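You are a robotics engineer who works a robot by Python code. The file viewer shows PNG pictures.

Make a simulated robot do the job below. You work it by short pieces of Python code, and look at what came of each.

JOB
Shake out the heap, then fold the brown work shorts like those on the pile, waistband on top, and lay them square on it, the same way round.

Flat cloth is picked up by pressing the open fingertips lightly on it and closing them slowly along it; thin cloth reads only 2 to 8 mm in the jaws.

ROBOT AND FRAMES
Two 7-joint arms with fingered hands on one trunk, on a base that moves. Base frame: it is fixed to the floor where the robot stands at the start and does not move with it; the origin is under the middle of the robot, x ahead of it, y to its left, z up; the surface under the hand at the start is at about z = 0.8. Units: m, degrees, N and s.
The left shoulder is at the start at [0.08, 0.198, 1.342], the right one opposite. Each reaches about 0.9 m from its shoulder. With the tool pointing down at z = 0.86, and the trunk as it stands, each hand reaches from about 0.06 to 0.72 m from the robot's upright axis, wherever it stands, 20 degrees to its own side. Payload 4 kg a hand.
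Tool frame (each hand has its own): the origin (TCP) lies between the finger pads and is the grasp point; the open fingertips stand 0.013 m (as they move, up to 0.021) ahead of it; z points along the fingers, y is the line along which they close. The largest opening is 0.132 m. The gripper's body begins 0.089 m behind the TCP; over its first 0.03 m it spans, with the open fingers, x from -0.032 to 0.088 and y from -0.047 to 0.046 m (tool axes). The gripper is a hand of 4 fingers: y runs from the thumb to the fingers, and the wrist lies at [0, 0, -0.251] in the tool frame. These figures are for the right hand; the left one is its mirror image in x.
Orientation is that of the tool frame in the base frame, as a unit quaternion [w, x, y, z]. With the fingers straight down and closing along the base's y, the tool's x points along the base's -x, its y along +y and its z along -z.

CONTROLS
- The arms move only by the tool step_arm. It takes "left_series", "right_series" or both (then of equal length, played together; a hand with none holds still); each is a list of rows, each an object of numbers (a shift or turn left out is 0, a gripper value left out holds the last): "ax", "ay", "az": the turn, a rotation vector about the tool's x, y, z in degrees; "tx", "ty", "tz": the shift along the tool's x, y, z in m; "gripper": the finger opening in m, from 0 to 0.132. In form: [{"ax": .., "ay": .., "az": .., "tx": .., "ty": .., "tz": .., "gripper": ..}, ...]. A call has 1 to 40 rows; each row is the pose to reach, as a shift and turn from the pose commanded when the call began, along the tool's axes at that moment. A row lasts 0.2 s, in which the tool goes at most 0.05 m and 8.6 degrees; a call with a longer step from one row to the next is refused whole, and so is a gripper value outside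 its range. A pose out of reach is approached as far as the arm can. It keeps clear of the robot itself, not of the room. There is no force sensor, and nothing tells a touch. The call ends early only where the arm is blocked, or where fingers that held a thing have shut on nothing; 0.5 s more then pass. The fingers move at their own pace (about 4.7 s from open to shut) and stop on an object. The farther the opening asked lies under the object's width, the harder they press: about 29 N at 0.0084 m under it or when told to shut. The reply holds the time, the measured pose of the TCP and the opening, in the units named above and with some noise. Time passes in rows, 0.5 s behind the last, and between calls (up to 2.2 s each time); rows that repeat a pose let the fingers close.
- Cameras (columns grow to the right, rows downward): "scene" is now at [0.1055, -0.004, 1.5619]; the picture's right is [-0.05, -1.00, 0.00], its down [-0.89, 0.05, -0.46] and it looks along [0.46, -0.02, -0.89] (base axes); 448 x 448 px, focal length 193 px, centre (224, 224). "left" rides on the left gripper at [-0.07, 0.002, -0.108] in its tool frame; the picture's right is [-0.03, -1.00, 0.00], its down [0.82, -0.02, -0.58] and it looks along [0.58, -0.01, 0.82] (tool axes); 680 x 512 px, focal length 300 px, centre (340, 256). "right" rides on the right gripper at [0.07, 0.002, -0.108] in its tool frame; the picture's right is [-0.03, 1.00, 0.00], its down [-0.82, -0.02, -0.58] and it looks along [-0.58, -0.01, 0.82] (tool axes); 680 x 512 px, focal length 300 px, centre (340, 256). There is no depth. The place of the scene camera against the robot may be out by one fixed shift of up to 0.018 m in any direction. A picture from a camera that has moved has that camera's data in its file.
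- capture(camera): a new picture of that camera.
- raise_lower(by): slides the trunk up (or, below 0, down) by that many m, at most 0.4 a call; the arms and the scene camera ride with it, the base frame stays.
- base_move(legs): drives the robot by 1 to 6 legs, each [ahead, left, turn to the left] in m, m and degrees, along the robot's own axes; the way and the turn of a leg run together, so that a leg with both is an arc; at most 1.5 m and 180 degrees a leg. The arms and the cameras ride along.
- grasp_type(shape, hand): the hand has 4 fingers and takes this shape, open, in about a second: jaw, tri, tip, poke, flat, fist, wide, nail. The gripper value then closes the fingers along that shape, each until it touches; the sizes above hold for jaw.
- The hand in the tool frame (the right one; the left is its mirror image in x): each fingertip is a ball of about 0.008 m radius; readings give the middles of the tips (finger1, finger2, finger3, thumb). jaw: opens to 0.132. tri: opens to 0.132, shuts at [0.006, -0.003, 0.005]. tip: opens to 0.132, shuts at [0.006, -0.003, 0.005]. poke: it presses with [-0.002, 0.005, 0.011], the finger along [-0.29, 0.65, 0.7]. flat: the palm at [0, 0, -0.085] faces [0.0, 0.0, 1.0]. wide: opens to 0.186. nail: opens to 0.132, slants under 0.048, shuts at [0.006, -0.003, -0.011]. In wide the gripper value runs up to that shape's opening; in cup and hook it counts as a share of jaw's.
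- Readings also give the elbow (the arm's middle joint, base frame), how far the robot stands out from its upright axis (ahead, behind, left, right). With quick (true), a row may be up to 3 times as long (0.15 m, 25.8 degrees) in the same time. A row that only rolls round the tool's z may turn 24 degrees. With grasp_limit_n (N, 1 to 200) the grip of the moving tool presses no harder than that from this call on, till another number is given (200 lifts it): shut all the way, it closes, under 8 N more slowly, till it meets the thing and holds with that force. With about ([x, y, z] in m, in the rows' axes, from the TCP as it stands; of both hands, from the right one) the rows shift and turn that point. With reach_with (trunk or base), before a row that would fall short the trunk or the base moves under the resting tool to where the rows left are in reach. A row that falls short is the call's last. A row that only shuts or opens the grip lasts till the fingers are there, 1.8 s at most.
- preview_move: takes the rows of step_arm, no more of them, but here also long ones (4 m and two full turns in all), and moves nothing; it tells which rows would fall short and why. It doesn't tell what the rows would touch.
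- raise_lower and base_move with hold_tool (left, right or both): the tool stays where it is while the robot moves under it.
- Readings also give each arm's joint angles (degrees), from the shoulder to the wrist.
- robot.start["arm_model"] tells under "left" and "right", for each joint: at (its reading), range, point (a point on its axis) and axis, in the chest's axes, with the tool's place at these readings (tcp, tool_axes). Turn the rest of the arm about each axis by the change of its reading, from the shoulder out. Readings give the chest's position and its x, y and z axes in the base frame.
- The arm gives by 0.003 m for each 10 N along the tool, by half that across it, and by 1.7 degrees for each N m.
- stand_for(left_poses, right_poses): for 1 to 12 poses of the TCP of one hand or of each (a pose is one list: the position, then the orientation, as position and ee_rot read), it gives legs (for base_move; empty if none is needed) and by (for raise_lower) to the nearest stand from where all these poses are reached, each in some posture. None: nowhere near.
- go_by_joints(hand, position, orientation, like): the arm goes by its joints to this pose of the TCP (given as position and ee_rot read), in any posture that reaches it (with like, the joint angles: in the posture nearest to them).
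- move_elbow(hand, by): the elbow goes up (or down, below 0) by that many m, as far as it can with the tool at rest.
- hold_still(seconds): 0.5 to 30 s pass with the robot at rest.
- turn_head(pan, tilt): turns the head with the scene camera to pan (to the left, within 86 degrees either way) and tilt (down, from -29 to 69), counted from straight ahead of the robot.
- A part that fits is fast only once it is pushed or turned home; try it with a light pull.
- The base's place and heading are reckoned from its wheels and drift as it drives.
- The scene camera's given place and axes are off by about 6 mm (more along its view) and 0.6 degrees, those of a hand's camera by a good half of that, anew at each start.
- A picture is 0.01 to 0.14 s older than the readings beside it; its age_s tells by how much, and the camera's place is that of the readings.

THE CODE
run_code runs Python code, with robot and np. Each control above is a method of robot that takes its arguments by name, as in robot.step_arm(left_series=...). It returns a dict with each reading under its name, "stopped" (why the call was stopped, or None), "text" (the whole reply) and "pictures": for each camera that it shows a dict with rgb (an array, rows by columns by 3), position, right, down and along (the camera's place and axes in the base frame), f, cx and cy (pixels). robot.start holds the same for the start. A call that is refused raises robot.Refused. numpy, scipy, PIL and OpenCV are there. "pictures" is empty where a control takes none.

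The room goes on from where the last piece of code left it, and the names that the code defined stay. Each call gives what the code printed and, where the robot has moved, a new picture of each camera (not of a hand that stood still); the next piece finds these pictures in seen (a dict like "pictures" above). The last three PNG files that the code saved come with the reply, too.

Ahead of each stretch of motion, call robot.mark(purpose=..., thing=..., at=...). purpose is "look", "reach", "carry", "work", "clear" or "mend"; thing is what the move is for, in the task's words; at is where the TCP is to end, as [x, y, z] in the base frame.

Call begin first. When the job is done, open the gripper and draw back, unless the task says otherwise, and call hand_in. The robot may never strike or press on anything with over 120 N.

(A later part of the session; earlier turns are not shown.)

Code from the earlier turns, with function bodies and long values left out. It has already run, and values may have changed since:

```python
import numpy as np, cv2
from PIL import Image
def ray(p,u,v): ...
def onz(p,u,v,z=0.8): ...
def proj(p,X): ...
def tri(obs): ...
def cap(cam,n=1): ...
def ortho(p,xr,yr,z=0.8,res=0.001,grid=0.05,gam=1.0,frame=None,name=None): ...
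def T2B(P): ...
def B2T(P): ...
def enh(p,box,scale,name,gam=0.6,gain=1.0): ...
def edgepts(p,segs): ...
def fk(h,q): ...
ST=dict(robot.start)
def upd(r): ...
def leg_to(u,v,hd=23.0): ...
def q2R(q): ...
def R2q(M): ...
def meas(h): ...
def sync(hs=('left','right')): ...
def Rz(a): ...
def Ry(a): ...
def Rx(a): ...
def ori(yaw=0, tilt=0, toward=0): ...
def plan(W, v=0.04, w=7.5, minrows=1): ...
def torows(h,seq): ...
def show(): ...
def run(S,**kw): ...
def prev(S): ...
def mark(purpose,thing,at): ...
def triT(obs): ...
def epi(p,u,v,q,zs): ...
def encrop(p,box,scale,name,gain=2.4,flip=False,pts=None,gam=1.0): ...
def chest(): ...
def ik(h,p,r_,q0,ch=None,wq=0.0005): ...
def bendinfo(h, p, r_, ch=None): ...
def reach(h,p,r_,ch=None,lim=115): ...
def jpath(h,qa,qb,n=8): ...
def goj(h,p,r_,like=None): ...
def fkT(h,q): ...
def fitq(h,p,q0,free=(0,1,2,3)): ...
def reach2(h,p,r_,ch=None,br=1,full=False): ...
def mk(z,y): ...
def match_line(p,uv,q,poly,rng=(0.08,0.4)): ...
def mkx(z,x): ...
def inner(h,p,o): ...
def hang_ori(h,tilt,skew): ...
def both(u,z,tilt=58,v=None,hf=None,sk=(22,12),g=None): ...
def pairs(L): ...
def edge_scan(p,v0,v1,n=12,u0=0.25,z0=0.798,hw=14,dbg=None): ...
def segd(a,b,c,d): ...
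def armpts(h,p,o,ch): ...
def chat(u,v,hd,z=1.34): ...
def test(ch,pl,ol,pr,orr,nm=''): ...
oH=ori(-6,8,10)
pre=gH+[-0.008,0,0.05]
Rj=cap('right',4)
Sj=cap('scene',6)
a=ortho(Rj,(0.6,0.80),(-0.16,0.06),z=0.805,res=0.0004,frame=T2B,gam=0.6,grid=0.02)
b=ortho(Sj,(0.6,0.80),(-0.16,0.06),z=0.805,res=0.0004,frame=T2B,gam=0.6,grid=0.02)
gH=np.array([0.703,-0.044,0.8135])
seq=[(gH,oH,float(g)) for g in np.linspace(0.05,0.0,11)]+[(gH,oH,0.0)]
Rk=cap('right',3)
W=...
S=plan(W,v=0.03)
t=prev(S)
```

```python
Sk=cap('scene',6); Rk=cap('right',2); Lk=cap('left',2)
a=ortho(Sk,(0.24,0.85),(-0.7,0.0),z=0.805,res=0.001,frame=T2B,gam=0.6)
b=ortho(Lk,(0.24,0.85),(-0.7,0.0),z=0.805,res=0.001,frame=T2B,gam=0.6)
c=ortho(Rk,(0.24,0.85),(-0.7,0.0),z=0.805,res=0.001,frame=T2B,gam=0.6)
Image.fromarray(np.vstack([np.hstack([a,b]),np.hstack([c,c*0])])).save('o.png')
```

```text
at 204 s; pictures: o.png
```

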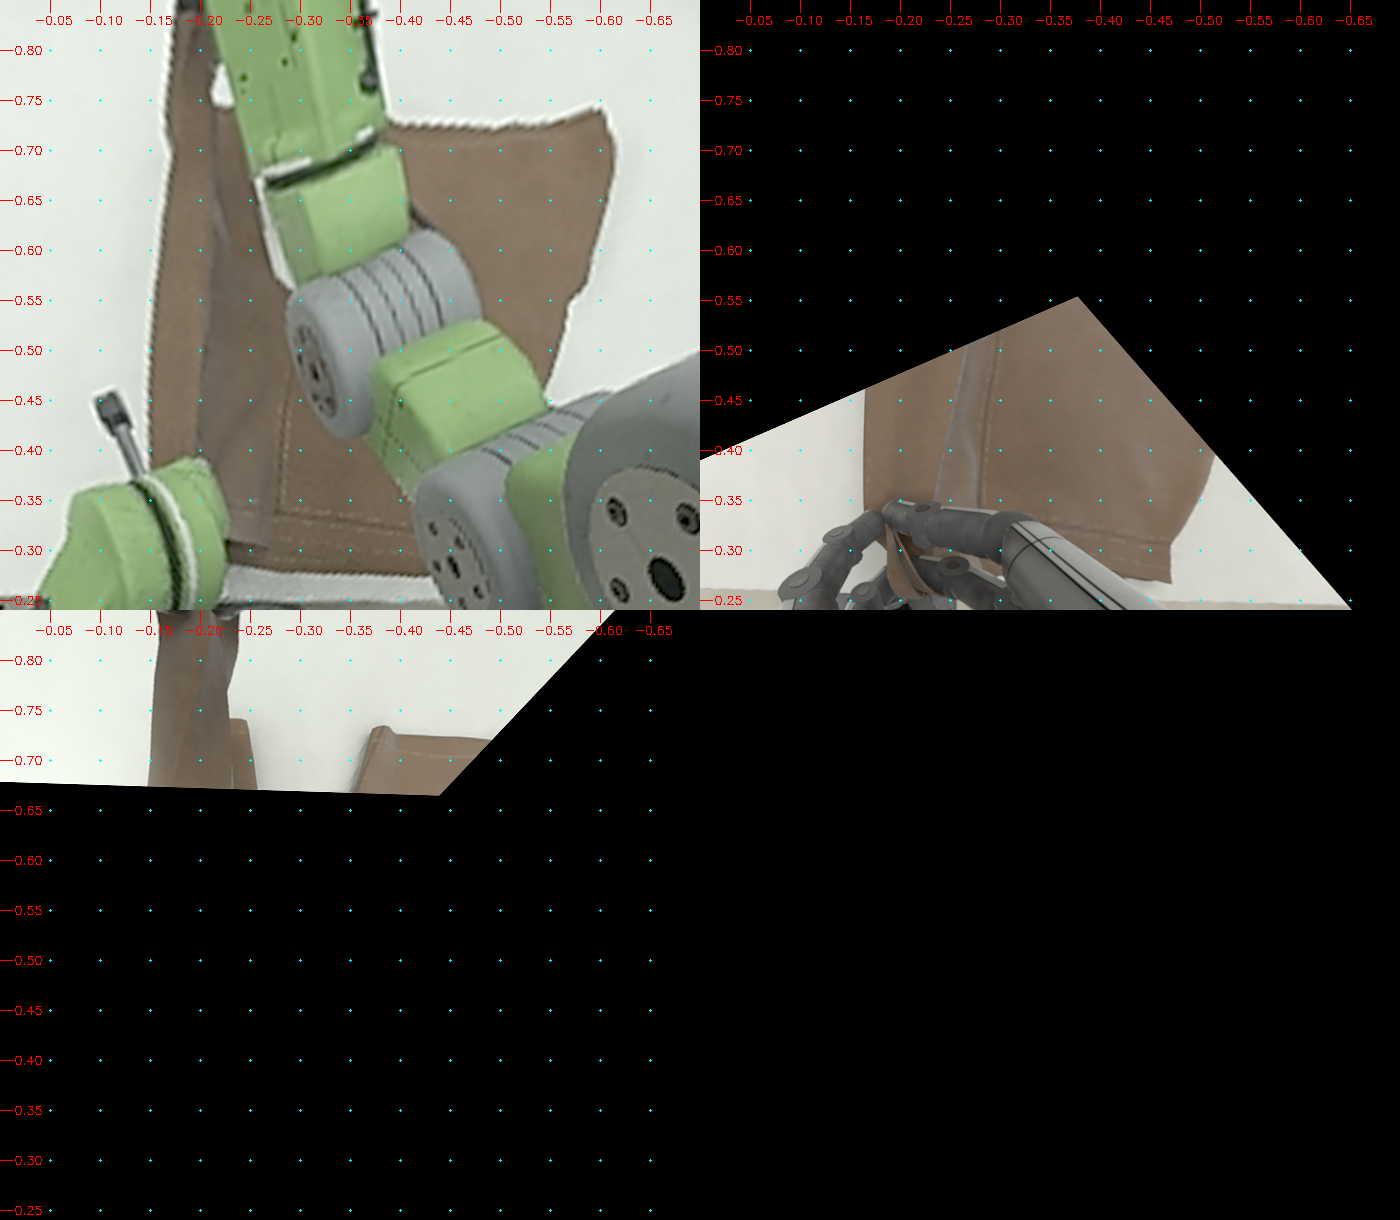

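```python
W={'left':[([0.312,-0.19,0.925],ori(5,20,0),None)],'right':[([0.695,-0.23,1.057],ori(0,22,5),None)]}
S=plan(W,v=0.025); t=prev(S); print(len(S['left']),t)
if t.startswith('every'):
    r=run(S)
    x,y,hd=ST['robot x, y, heading']; b=B2T([x,y,0])
    lg=leg_to(b[0],b[1]-0.2,hd); print(lg)
    r=upd(robot.base_move(legs=[lg])); sync(); show(); print(B2T([*ST['robot x, y, heading'][:2],0]),ST['robot x, y, heading'][2]-23)
    Sk=cap('scene',6); Rk=cap('right',2); Lk=cap('left',2)
    a=ortho(Sk,(0.24,0.85),(-0.75,-0.05),z=0.805,res=0.001,frame=T2B,gam=0.6)
    b=ortho(Lk,(0.24,0.85),(-0.75,-0.05),z=0.805,res=0.001,frame=T2B,gam=0.6)
    c=ortho(Rk,(0.24,0.85),(-0.75,-0.05),z=0.805,res=0.001,frame=T2B,gam=0.6)
    Image.fromarray(np.hstack([a,np.maximum(b,c)])).save('o.png')
```

```text
3 every row is in reach
left fingertips at the last pose, as now bent (base frame): [[0.373, -0.036, 0.925], [0.343, -0.053, 0.913], [0.351, -0.067, 0.913], [0.38, -0.048, 0.925]]
right fingertips at the last pose, as now bent (base frame): [[0.712, 0.059, 1.051], [0.742, 0.074, 1.063], [0.748, 0.061, 1.063], [0.718, 0.045, 1.048]]
[-0.08420716267349818, -0.18140880285829303, 0.0]
left [ 0.3146 -0.3903  0.926 ] err [0. 0. 0.] z [ 0.35  0.   -0.94] y [-0.08  1.   -0.03] w 0.0 q [-65.8, -43.6, 52.4, 107.9, 122.3, 125.7, -92.7] elb [ 0.01 -0.2   1.06]
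right [ 0.6959 -0.4286  1.0574] err [0. 0. 0.] z [ 0.37  0.04 -0.93] y [-0.01  1.    0.04] w 0.013 q [2.7, 6.4, 46.7, 81.9, 110.9, 150.6, 45.8] elb [ 0.38 -0.53  1.1 ]
t 207.6 chest [ 0.062 -0.451  1.34 ] stopped None
[ 0.05690316 -0.45304904  0.        ] 24.9
at 209 s; pictures: scene, right, left, o.png
```

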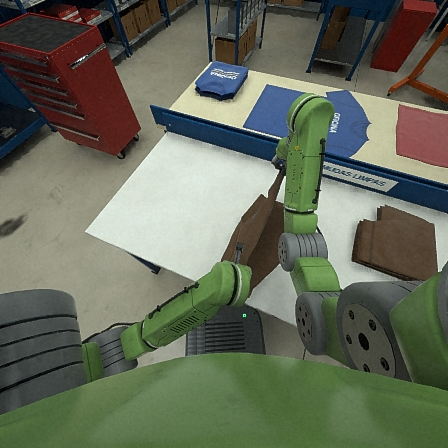

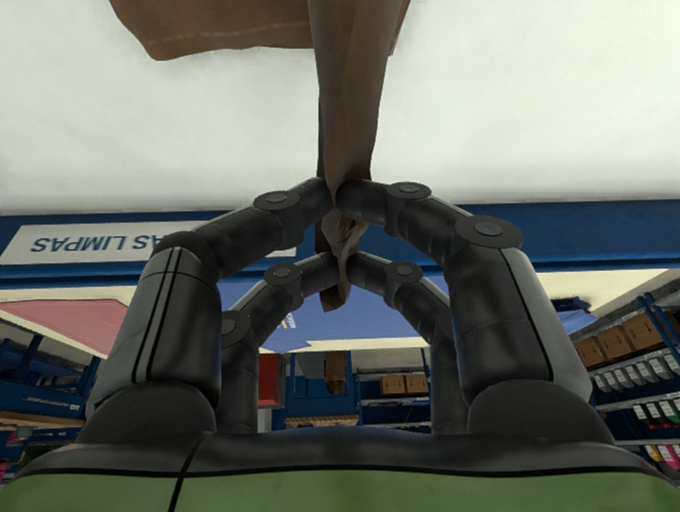

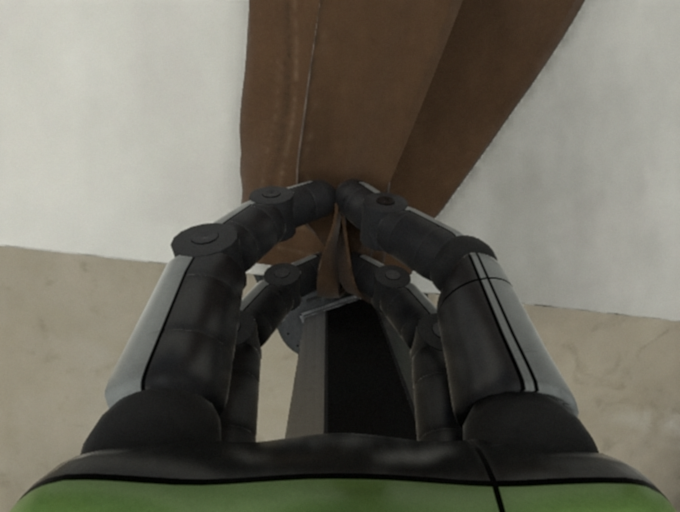

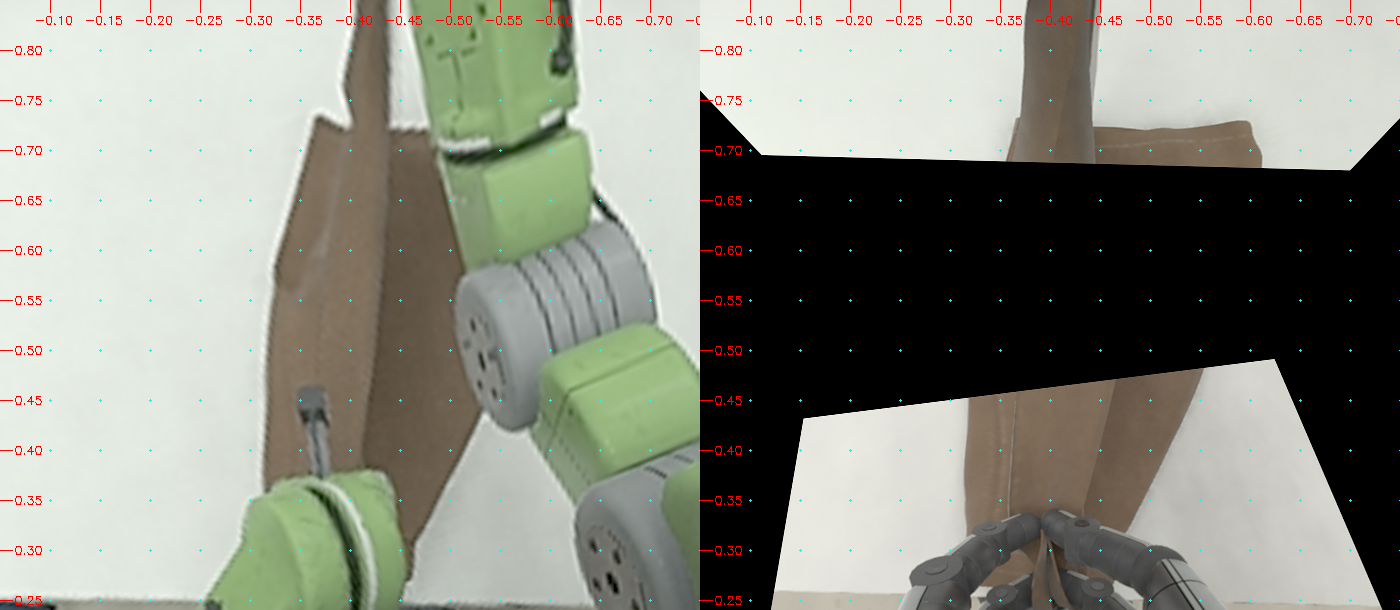

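```python
Sk=cap('scene',4); Rk=cap('right',2); Lk=cap('left',2)
encrop(Sk,(205,150,305,300),8,'s.png',gain=2.6)
encrop(Rk,(280,0,430,200),5,'r.png',gain=2.4,flip=True)
for z in (0.81,0.83,0.85,0.87,0.9): print(z,np.round(B2T(onz(Sk,268,190,z)),3))
```

```text
0.81 [ 0.766 -0.39   0.81 ]
0.83 [ 0.749 -0.391  0.83 ]
0.85 [ 0.733 -0.391  0.85 ]
0.87 [ 0.717 -0.391  0.87 ]
0.9 [ 0.693 -0.392  0.9  ]
at 210 s; pictures: s.png, r.png
```

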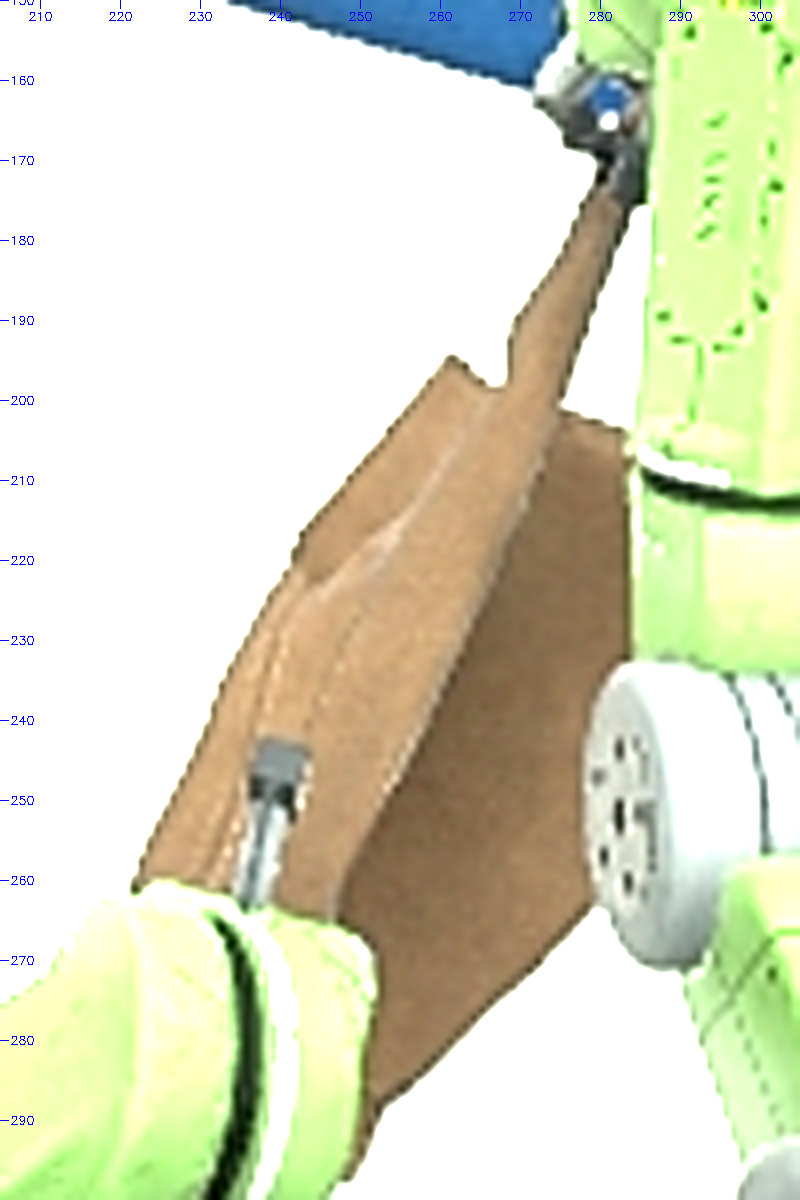

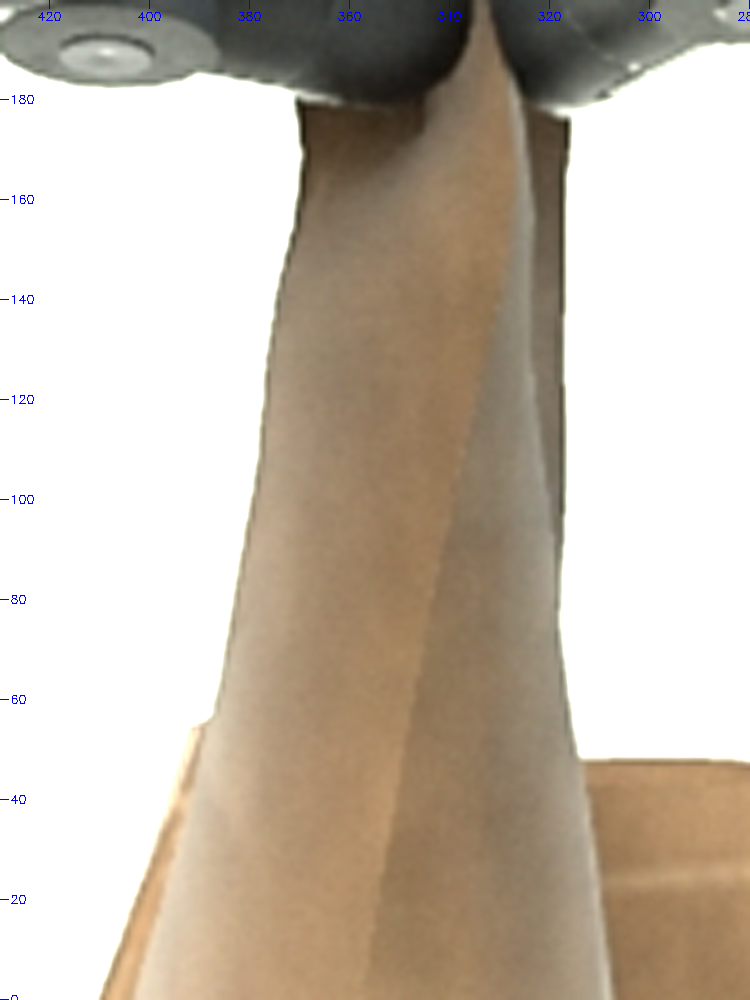

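```python
show()
p=cap('scene',4)
ortho(p,(0.15,1.0),(-1.2,0.0),z=0.80,res=0.00125,frame=T2B,gam=0.6,grid=0.05,name='o1.png')
from PIL import Image
Image.fromarray(p['rgb'].astype(np.uint8)).resize((896,896),Image.LANCZOS).save('s.png')
pr=cap('right',2); pl=cap('left',2)
im=np.vstack([pl['rgb'],pr['rgb']]).astype(np.float32)
im=(255*(im/255)**0.6).astype(np.uint8)
Image.fromarray(im).save('h.png')
```

```text
left [ 0.3146 -0.3903  0.926 ] err [0. 0. 0.] z [ 0.35  0.   -0.94] y [-0.08  1.   -0.03] w 0.0 q [-65.8, -43.6, 52.4, 107.9, 122.3, 125.7, -92.7] elb [ 0.01 -0.2   1.06]
right [ 0.6959 -0.4286  1.0574] err [0. 0. 0.] z [ 0.37  0.04 -0.93] y [-0.01  1.    0.04] w 0.013 q [2.7, 6.4, 46.7, 81.9, 110.9, 150.6, 45.8] elb [ 0.38 -0.53  1.1 ]
t 207.6 chest [ 0.062 -0.451  1.34 ] stopped None
at 210 s; pictures: o1.png, s.png, h.png
```

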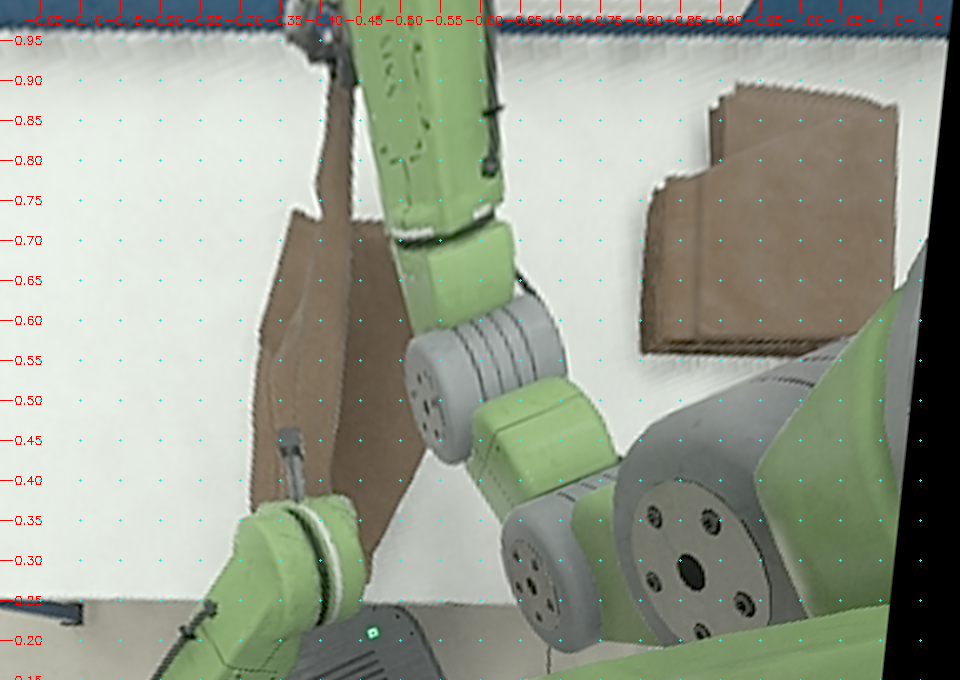

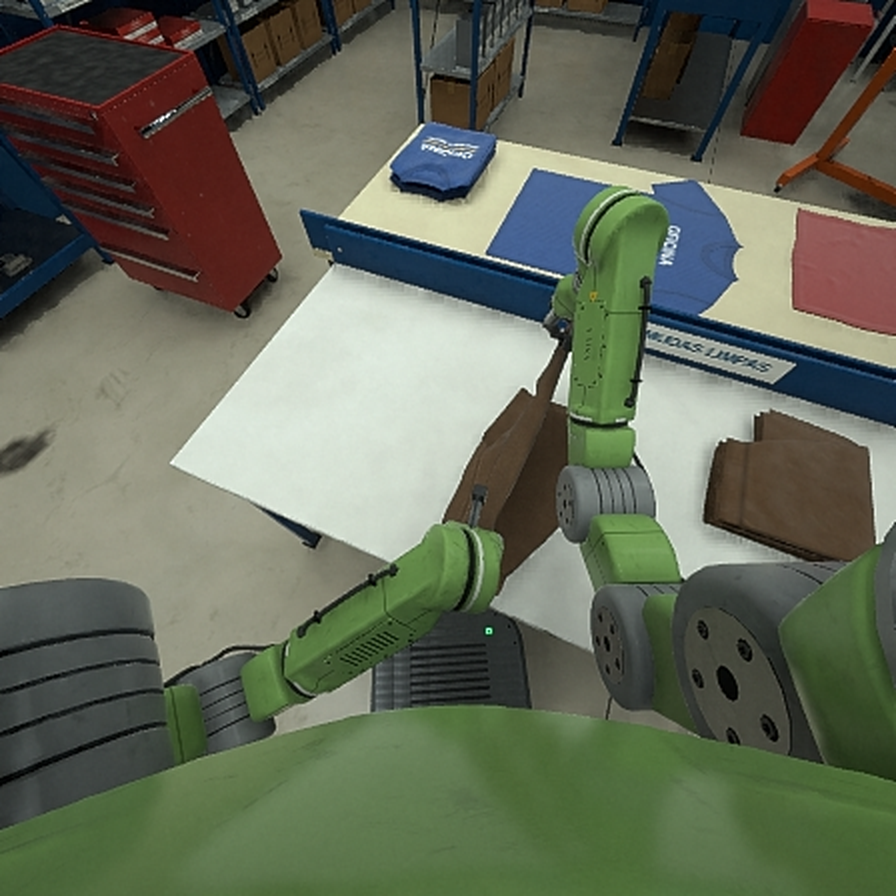

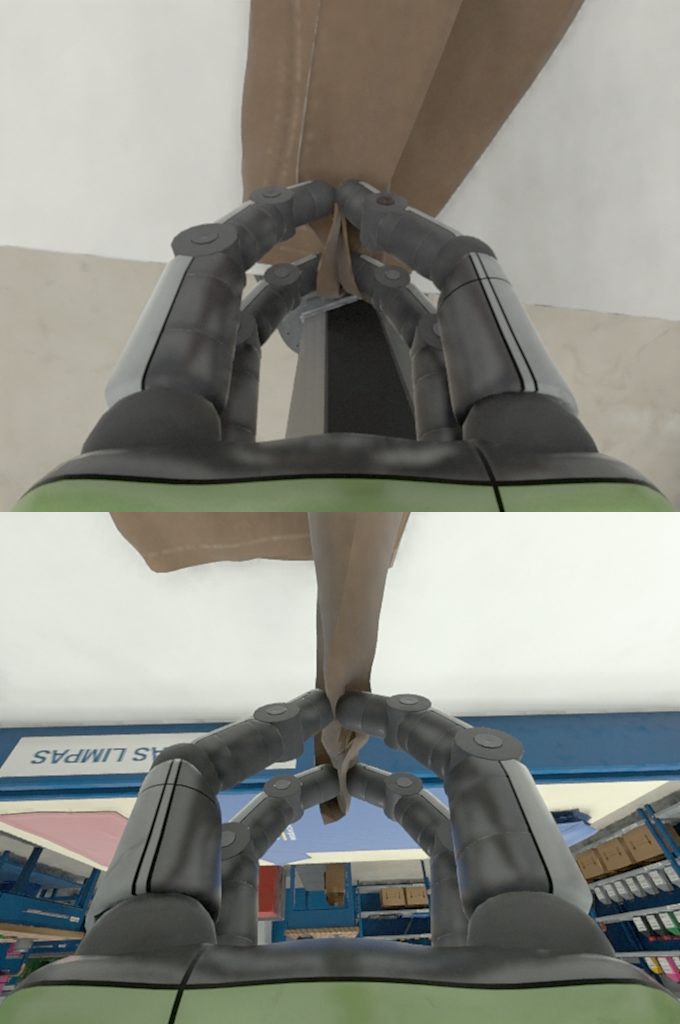

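```python
W={'left':[((0.308,-0.352,0.905),ori(-10,18,0),None)],'right':[((0.692,-0.385,1.028),ori(0,20,15),None)]}
print(test(chest(),W['left'][0][0],W['left'][0][1],W['right'][0][0],W['right'][0][1]))
S=plan(W,v=0.015,w=5)
t=prev(S); print(t)
```

```text
L 27.2 1.04 [ -57.  -50.   52.  109.  130.  119. -110.] wristL [ 0.19  0.02 -0.2 ] R 32.5 1.12 0.442 [ -1.   4.  51.  72. 124. 138.  62.] clear 0.209
None
every row is in reach
left fingertips at the last pose, as now bent (base frame): [[0.436, -0.19, 0.905], [0.402, -0.198, 0.894], [0.406, -0.213, 0.893], [0.44, -0.203, 0.904]]
right fingertips at the last pose, as now bent (base frame): [[0.769, -0.084, 1.021], [0.799, -0.068, 1.033], [0.805, -0.082, 1.031], [0.775, -0.097, 1.018]]
at 210 s; pictures: scene
```

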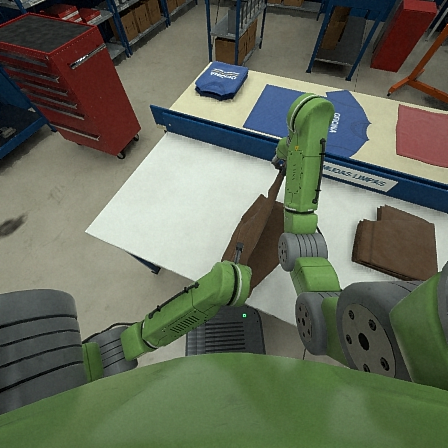

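```python
mark('work','brown work shorts: fold leg onto leg',(0.692,-0.385,1.028))
r=run(S); show()
def look3(ur=(0.15,0.95),vr=(-0.8,-0.1),z=0.80,res=0.001):
    global ps,pl,pr
    ps=cap('scene',4)
    ortho(ps,ur,vr,z=z,res=res,frame=T2B,gam=0.6,grid=0.05,name='o1.png')
    pr=cap('right',2); pl=cap('left',2)
    im=np.vstack([pl['rgb'],pr['rgb']]).astype(np.float32)
    im=(255*(im/255)**0.6).astype(np.uint8)
    Image.fromarray(im).save('h.png')
look3()
a=ortho(pl,(0.2,0.8),(-0.7,-0.15),z=0.805,res=0.001,frame=T2B,gam=0.6,grid=0.05)
b=ortho(pr,(0.4,1.0),(-0.7,-0.15),z=0.805,res=0.001,frame=T2B,gam=0.6,grid=0.05)
Image.fromarray(np.hstack([a,b])).save('o2.png')
```

```text
left [ 0.3089 -0.3507  0.9054] err [0.0009 0.0013 0.0004] z [ 0.32 -0.01 -0.95] y [0.17 0.98 0.05] w 0.0 q [-57.4, -48.6, 50.7, 110.1, 130.3, 118.7, -110.3] elb [-0.02 -0.19  1.06]
right [ 0.691  -0.3828  1.028 ] err [-0.001   0.0022  0.    ] z [ 0.33  0.09 -0.94] y [-0.01  1.    0.09] w 0.013 q [-0.7, 10.8, 38.0, 82.6, 117.6, 145.8, 55.3] elb [ 0.38 -0.51  1.09]
t 210.9 chest [ 0.062 -0.448  1.34 ] stopped None
Traceback (most recent call last):
  File "code93", line 14, in <module>
    Image.fromarray(np.hstack([a,b])).save('o2.png')
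                    ~~~~~~~~~^^^^^^^
ValueError: all the input array dimensions except for the concatenation axis must match exactly, but along dimension 0, the array at index 0 has size 601 and the array at index 1 has size 600
at 212 s; pictures: scene, right, left, o1.png, h.png
```

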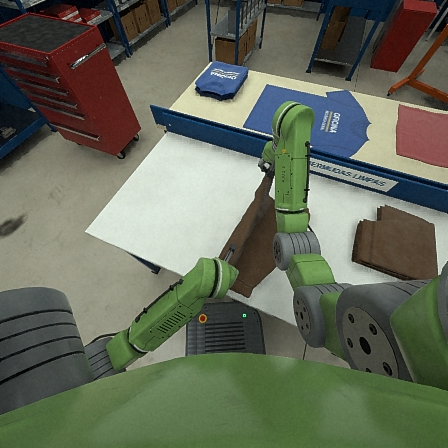

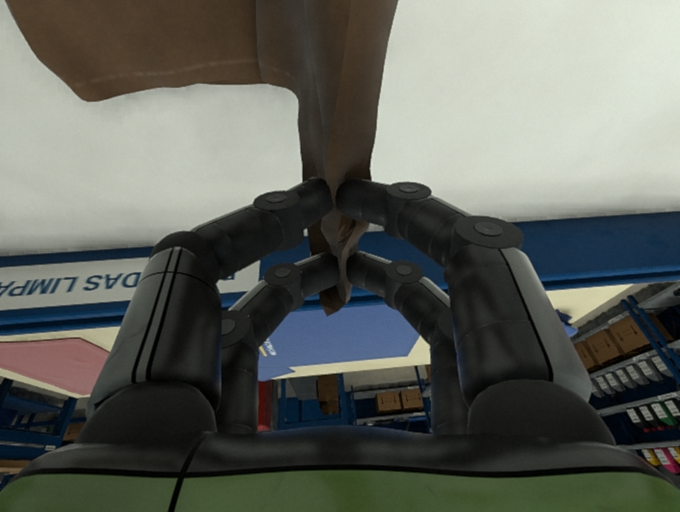

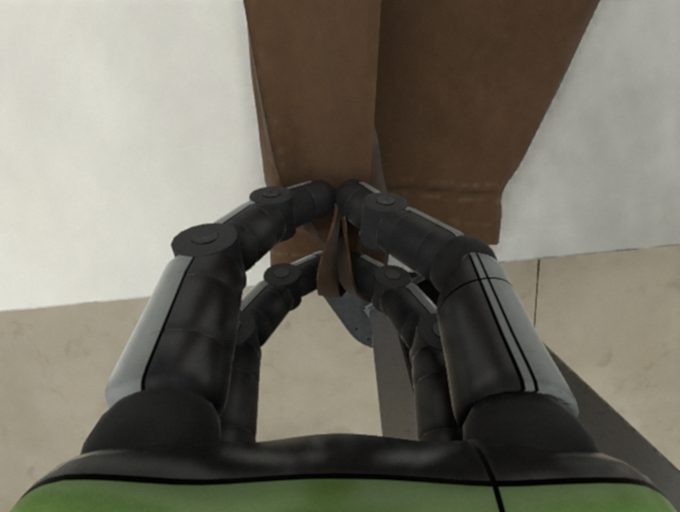

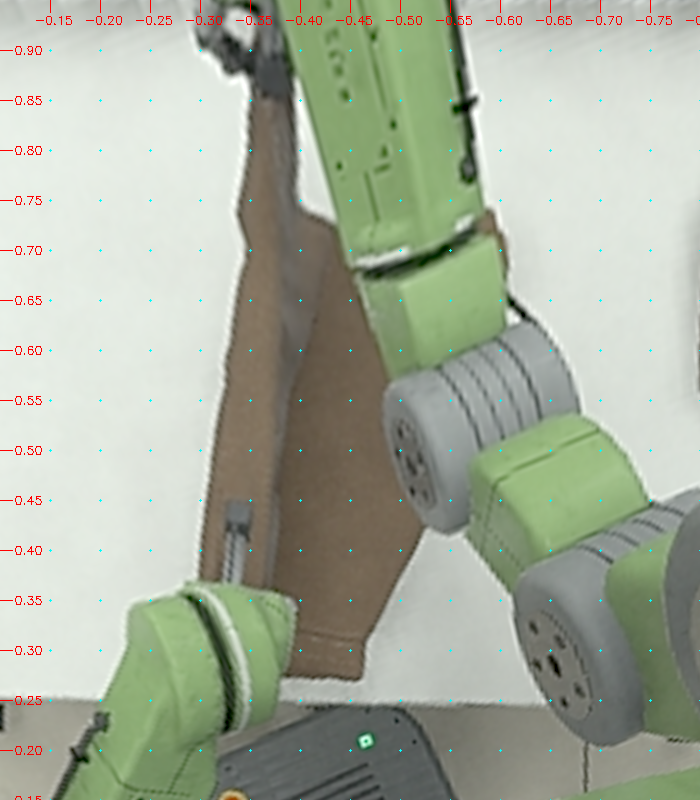

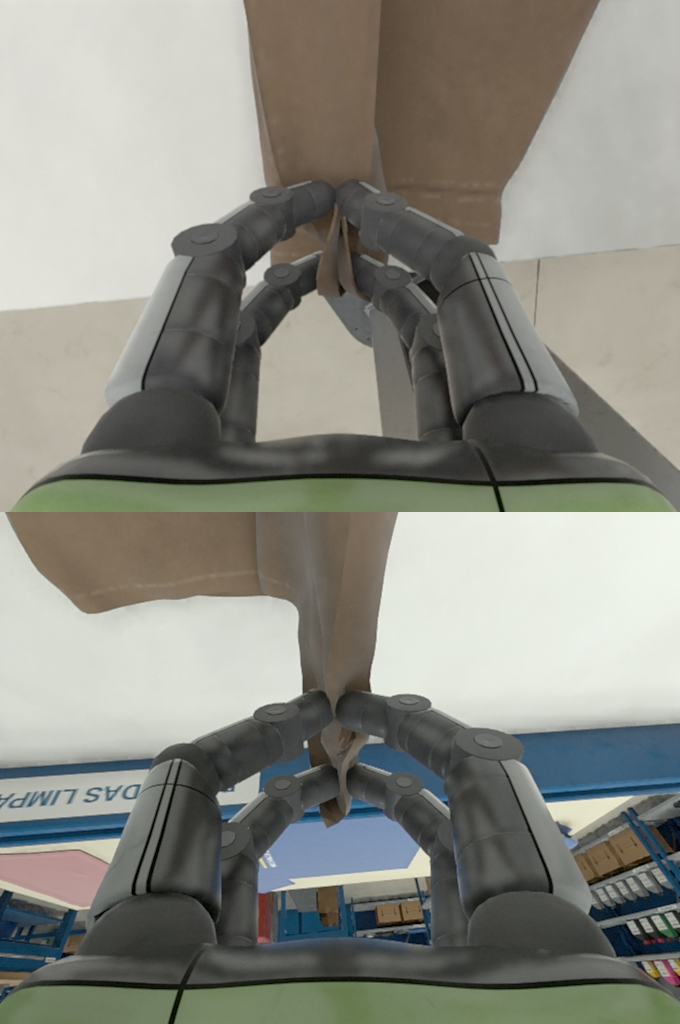

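```python
pr=cap('right',6); pl=cap('left',6); ps=cap('scene',8)
encrop(pr,(180,0,440,200),4,'a.png',gain=3.0)
encrop(pl,(220,0,440,300),3,'b.png',gain=2.2)
encrop(ps,(205,160,315,305),7,'c.png',gain=2.2)
for px in [(257,0),(260,83),(297,95),(87,101)]:
    print(px,np.round(B2T(onz(pr,*px,z=0.808)),3))
print(np.round(B2T(pr['position']),3),np.round(B2T(pl['position']),3),np.round(B2T(ps['position']),3))
```

```text
(257, 0) [ 0.662 -0.426  0.808]
(260, 83) [ 0.721 -0.437  0.808]
(297, 95) [ 0.734 -0.405  0.808]
(87, 101) [ 0.728 -0.597  0.808]
[ 0.59  -0.39   1.106] [ 0.34  -0.362  1.031] [ 0.158 -0.408  1.56 ]
at 212 s; pictures: a.png, b.png, c.png
```

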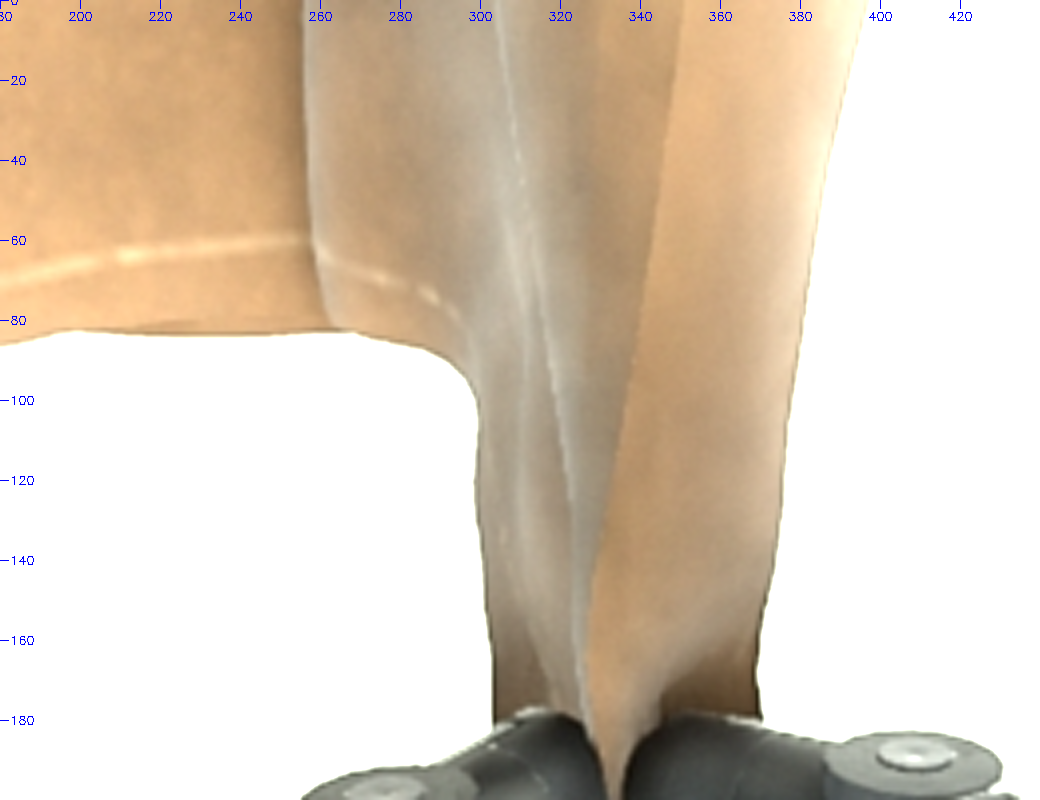

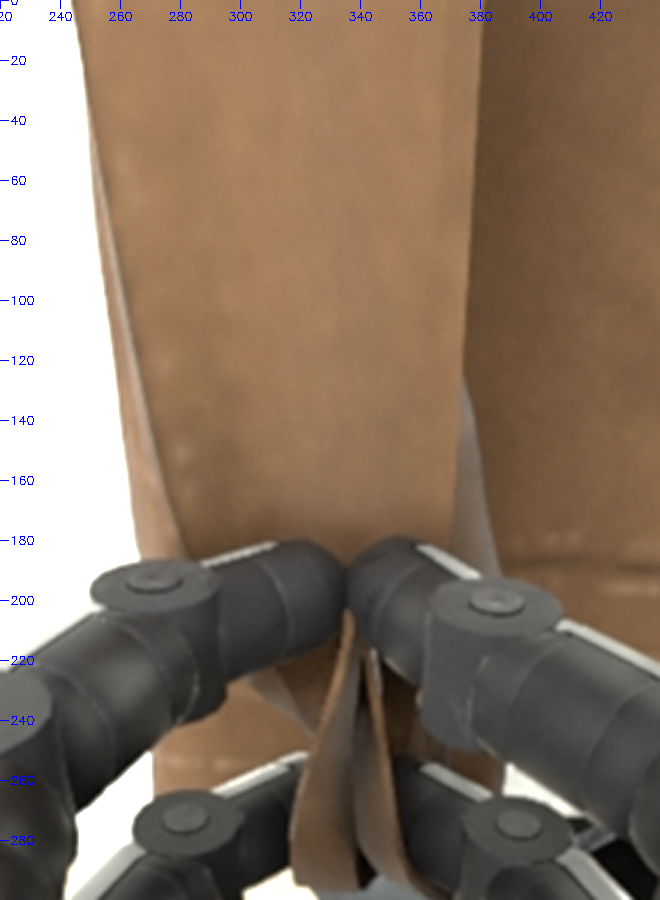

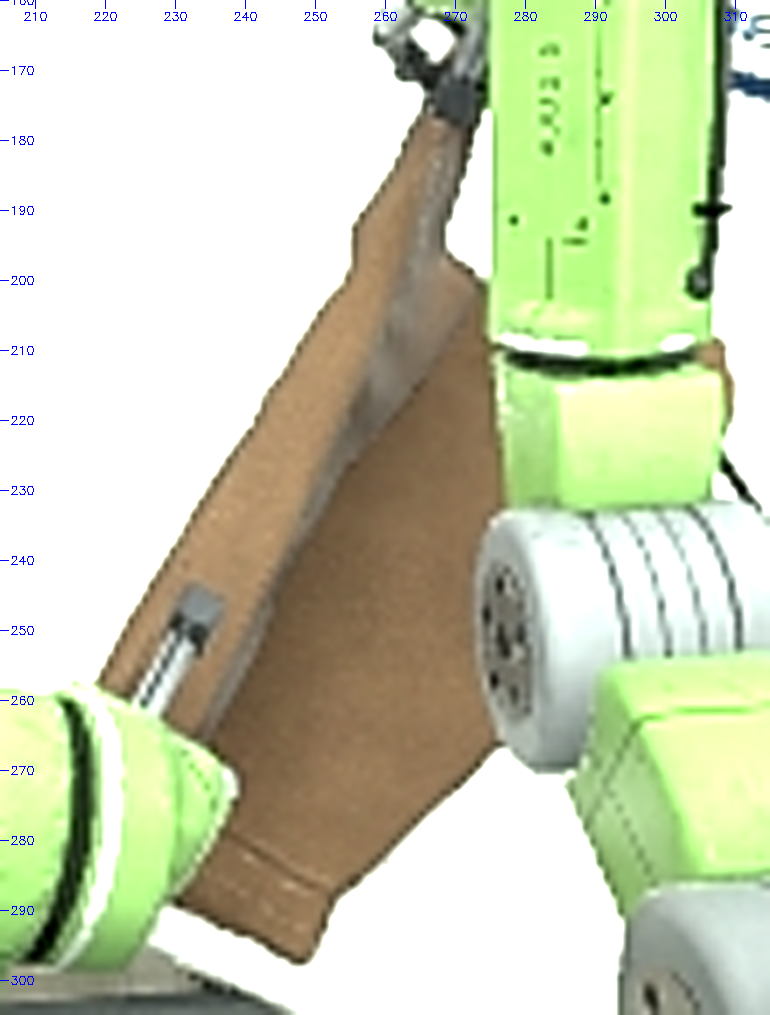

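```python
print(triT([(ps,272.5,201.5),(pr,263,83)]))
print(triT([(ps,268,196),(pr,298,95)]))
for z in (0.805,0.82,0.84,0.86):
    a=[np.round(B2T(onz(ps,*px,z=z))[:2],3).tolist() for px in [(272.5,201.5),(266,212),(260,219),(254,226),(255.5,199),(255.5,192)]]
    b=[np.round(B2T(onz(pr,*px,z=z))[:2],3).tolist() for px in [(263,83),(258,50),(257,0),(396,0),(380,80),(370,160)]]
    print(z,a,'\n    ',b)
```

```text
(array([ 0.727 , -0.4325,  0.7902]), [[1.1, -0.2], [4.1, -2.9]])
(array([ 0.7339, -0.4016,  0.808 ]), [[0.4, 0.0], [2.0, -0.7]])
0.805 [[0.713, -0.428], [0.647, -0.416], [0.602, -0.401], [0.559, -0.387], [0.697, -0.35], [0.736, -0.337]] 
     [[0.723, -0.435], [0.696, -0.433], [0.662, -0.426], [0.666, -0.316], [0.727, -0.324], [0.818, -0.327]]
0.82 [[0.702, -0.427], [0.637, -0.415], [0.593, -0.401], [0.551, -0.388], [0.686, -0.351], [0.724, -0.339]] 
     [[0.716, -0.433], [0.691, -0.431], [0.659, -0.424], [0.662, -0.32], [0.72, -0.327], [0.807, -0.33]]
0.84 [[0.688, -0.427], [0.624, -0.415], [0.581, -0.401], [0.54, -0.388], [0.672, -0.352], [0.709, -0.341]] 
     [[0.707, -0.43], [0.684, -0.428], [0.654, -0.422], [0.657, -0.325], [0.711, -0.331], [0.791, -0.334]]
0.86 [[0.673, -0.426], [0.611, -0.415], [0.57, -0.402], [0.53, -0.389], [0.658, -0.354], [0.694, -0.343]] 
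     [[0.699, -0.427], [0.676, -0.425], [0.649, -0.42], [0.652, -0.33], [0.702, -0.336], [0.776, -0.338]]
at 212 s; pictures: none, as the robot has not moved
```

```python
W={'left':[((0.310,-0.345,0.912),ori(-10,18,0),None)],'right':[((0.686,-0.345,1.070),ori(0,24,15),None)]}
test(chest(),W['left'][0][0],W['left'][0][1],W['right'][0][0],W['right'][0][1])
S=plan(W,v=0.015,w=5)
t=prev(S)
print(t)
```

```text
L 27.3 1.04 [ -56.  -51.   55.  108.  130.  119. -112.] wristL [ 0.2   0.02 -0.19] R 30.0 1.14 0.434 [ -6.   7.  52.  74. 118. 141.  62.] clear 0.198
every row is in reach
left fingertips at the last pose, as now bent (base frame): [[0.435, -0.183, 0.912], [0.402, -0.191, 0.901], [0.405, -0.206, 0.9], [0.439, -0.196, 0.911]]
right fingertips at the last pose, as now bent (base frame): [[0.748, -0.049, 1.062], [0.778, -0.034, 1.076], [0.784, -0.048, 1.074], [0.755, -0.062, 1.059]]
at 212 s; pictures: scene
```

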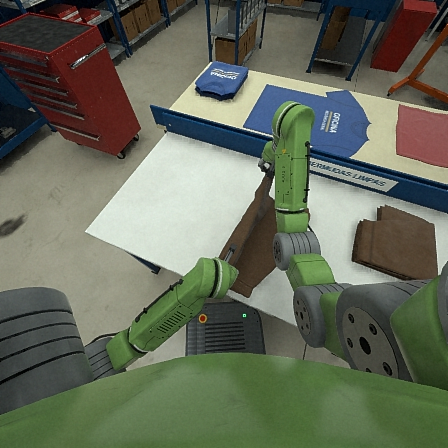

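```python
mark('mend','brown work shorts: free the curled foot of the leg',(0.686,-0.345,1.070))
r=run(S); show()
pr=cap('right',6); pl=cap('left',3); ps=cap('scene',8)
encrop(pr,(40,0,480,230),2.4,'a.png',gain=3.0)
encrop(ps,(205,150,315,305),7,'c.png',gain=2.2)
ortho(ps,(0.15,0.95),(-0.8,-0.1),z=0.805,res=0.001,frame=T2B,gam=0.6,grid=0.05,name='o1.png');
```

```text
left [ 0.3112 -0.3436  0.9132] err [0.0012 0.0014 0.0012] z [ 0.32 -0.   -0.95] y [0.17 0.99 0.05] w 0.0 q [-55.6, -49.4, 52.0, 110.8, 130.1, 119.8, -112.7] elb [-0.02 -0.19  1.06]
right [ 0.6844 -0.3424  1.0695] err [-0.0016  0.0026 -0.0005] z [ 0.39  0.1  -0.92] y [-0.02  0.99  0.1 ] w 0.013 q [-6.4, 12.7, 41.3, 81.9, 112.2, 148.5, 56.8] elb [ 0.38 -0.49  1.11]
t 213.2 chest [ 0.062 -0.448  1.339] stopped None
at 215 s; pictures: scene, right, left, a.png, c.png, o1.png
```

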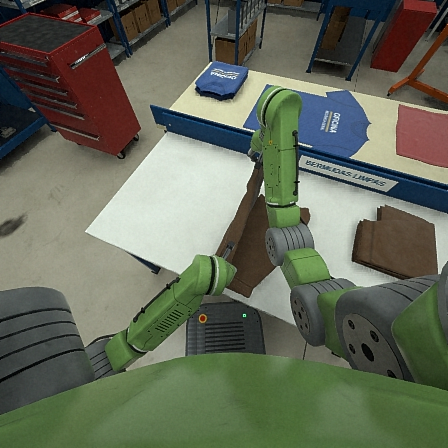

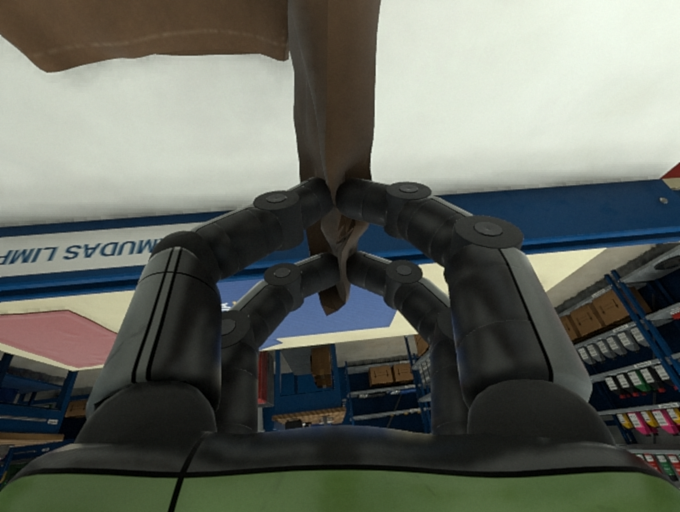

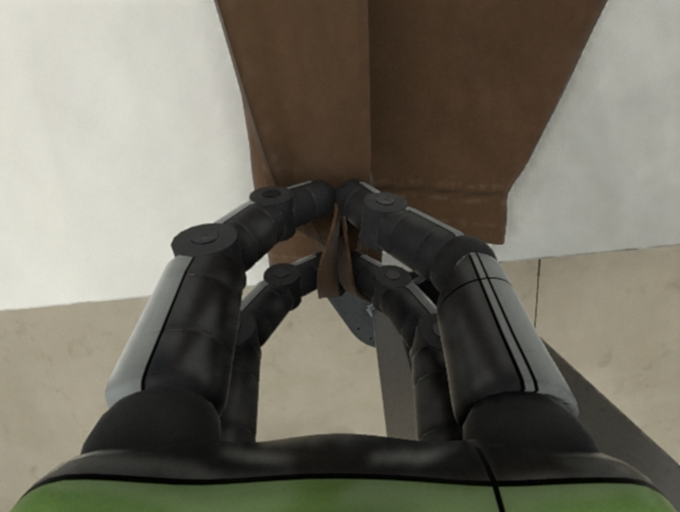

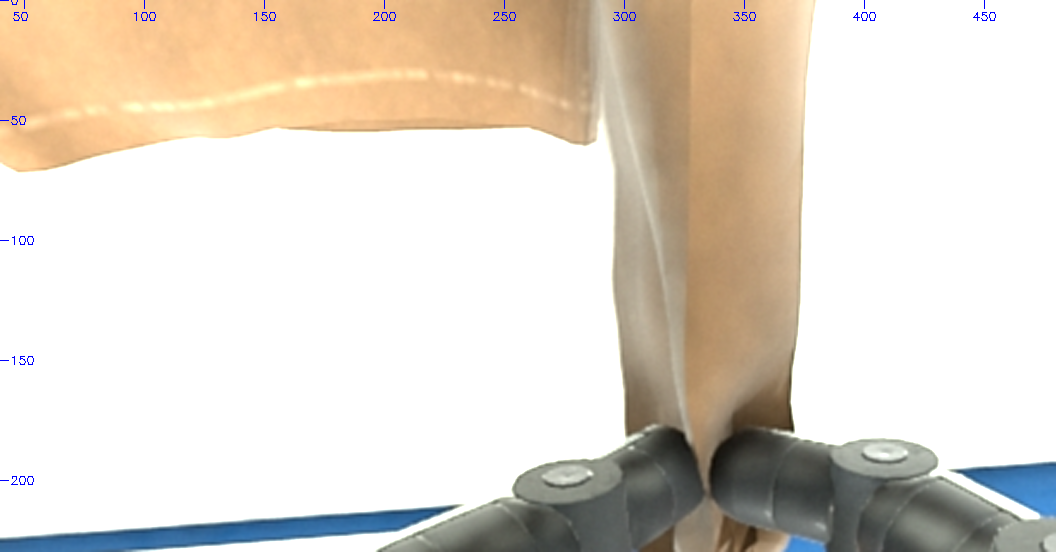

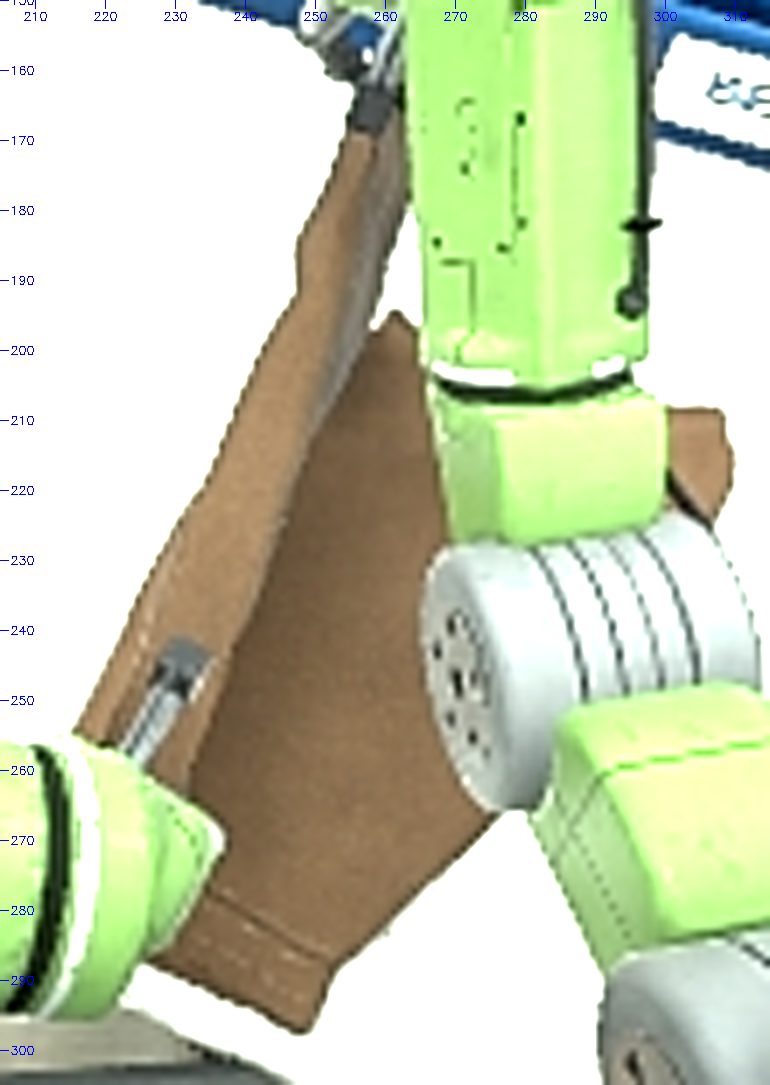

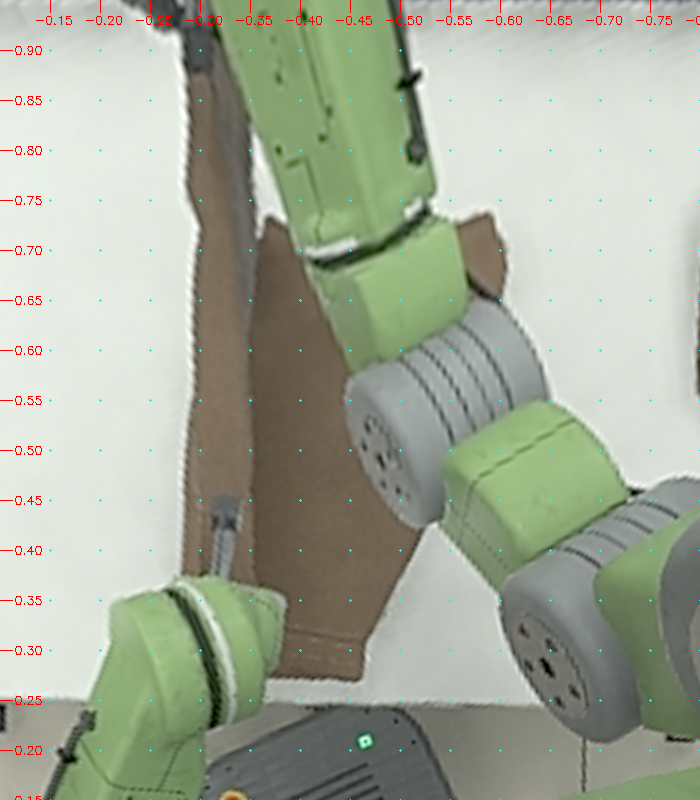

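```python
W={'left':[((0.308,-0.358,0.905),ori(-22,18,0),None),((0.303,-0.382,0.888),ori(-40,17,0),None),((0.297,-0.410,0.862),ori(-58,16,0),None)],
   'right':[((0.687,-0.385,1.052),ori(0,22,15),None),((0.689,-0.440,1.018),ori(0,19,20),None),((0.688,-0.510,0.945),ori(0,16,35),None)]}
for i in range(3): test(chest(),W['left'][i][0],W['left'][i][1],W['right'][i][0],W['right'][i][1])
S=plan(W,v=0.02,w=6)
print(len(S['left']))
t=prev(S); print(t)
if t.startswith('every'):
    mark('work','brown work shorts: fold leg onto leg',(0.688,-0.510,0.945))
    r=run(S); show()
    pr=cap('right',6); pl=cap('left',3); ps=cap('scene',8)
    a=ortho(pl,(0.2,0.8),(-0.7,-0.15),z=0.805,res=0.001,frame=T2B,gam=0.6,grid=0.05)
    b=ortho(pr,(0.4,1.0),(-0.7,-0.15),z=0.805,res=0.001,frame=T2B,gam=0.6,grid=0.05)
    Image.fromarray(np.hstack([a[:600],b[:600]])).save('o2.png')
    ortho(ps,(0.15,0.95),(-0.8,-0.1),z=0.805,res=0.001,frame=T2B,gam=0.6,grid=0.05,name='o1.png');
```

```text
L 28.6 1.04 [ -59.  -51.   55.  106.  130.  118. -120.] wristL [ 0.19  0.01 -0.2 ] R 29.3 1.13 0.425 [ -1.   2.  55.  74. 121. 141.  59.] clear 0.201
 L 31.2 1.03 [ -64.  -47.   54.  103.  130.  118. -133.] wristL [ 0.18 -0.01 -0.21] R 30.4 1.11 0.424 [  7.  -1.  54.  75. 127. 140.  54.] clear 0.197
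 L 35.2 1.03 [ -69.  -43.   52.   97.  131.  115. -143.] wristL [ 0.17 -0.04 -0.24] R 27.2 1.06 0.444 [ 19.   6.  27.  89. 135. 139.  46.] clear 0.186
11
every row is in reach
left fingertips at the last pose, as now bent (base frame): [[0.453, -0.264, 0.861], [0.424, -0.243, 0.856], [0.415, -0.255, 0.851], [0.446, -0.275, 0.857]]
right fingertips at the last pose, as now bent (base frame): [[0.813, -0.201, 0.941], [0.845, -0.185, 0.949], [0.851, -0.198, 0.946], [0.82, -0.214, 0.937]]
left [ 0.2982 -0.4097  0.862 ] err [0.0012 0.0003 0.    ] z [ 0.28 -0.   -0.96] y [0.82 0.53 0.23] w 0.0 q [-69.0, -44.3, 53.1, 96.4, 131.4, 114.0, -143.3] elb [ 0.01 -0.2   1.06]
right [ 0.6877 -0.5087  0.9448] err [-0.0003  0.0013 -0.0002] z [ 0.22  0.16 -0.96] y [-0.01  0.99  0.16] w 0.0129 q [18.7, 4.6, 30.4, 87.2, 135.3, 138.4, 47.3] elb [ 0.35 -0.58  1.06]
t 218.0 chest [ 0.062 -0.449  1.34 ] stopped None
at 218 s; pictures: scene, right, left, o2.png, o1.png
```

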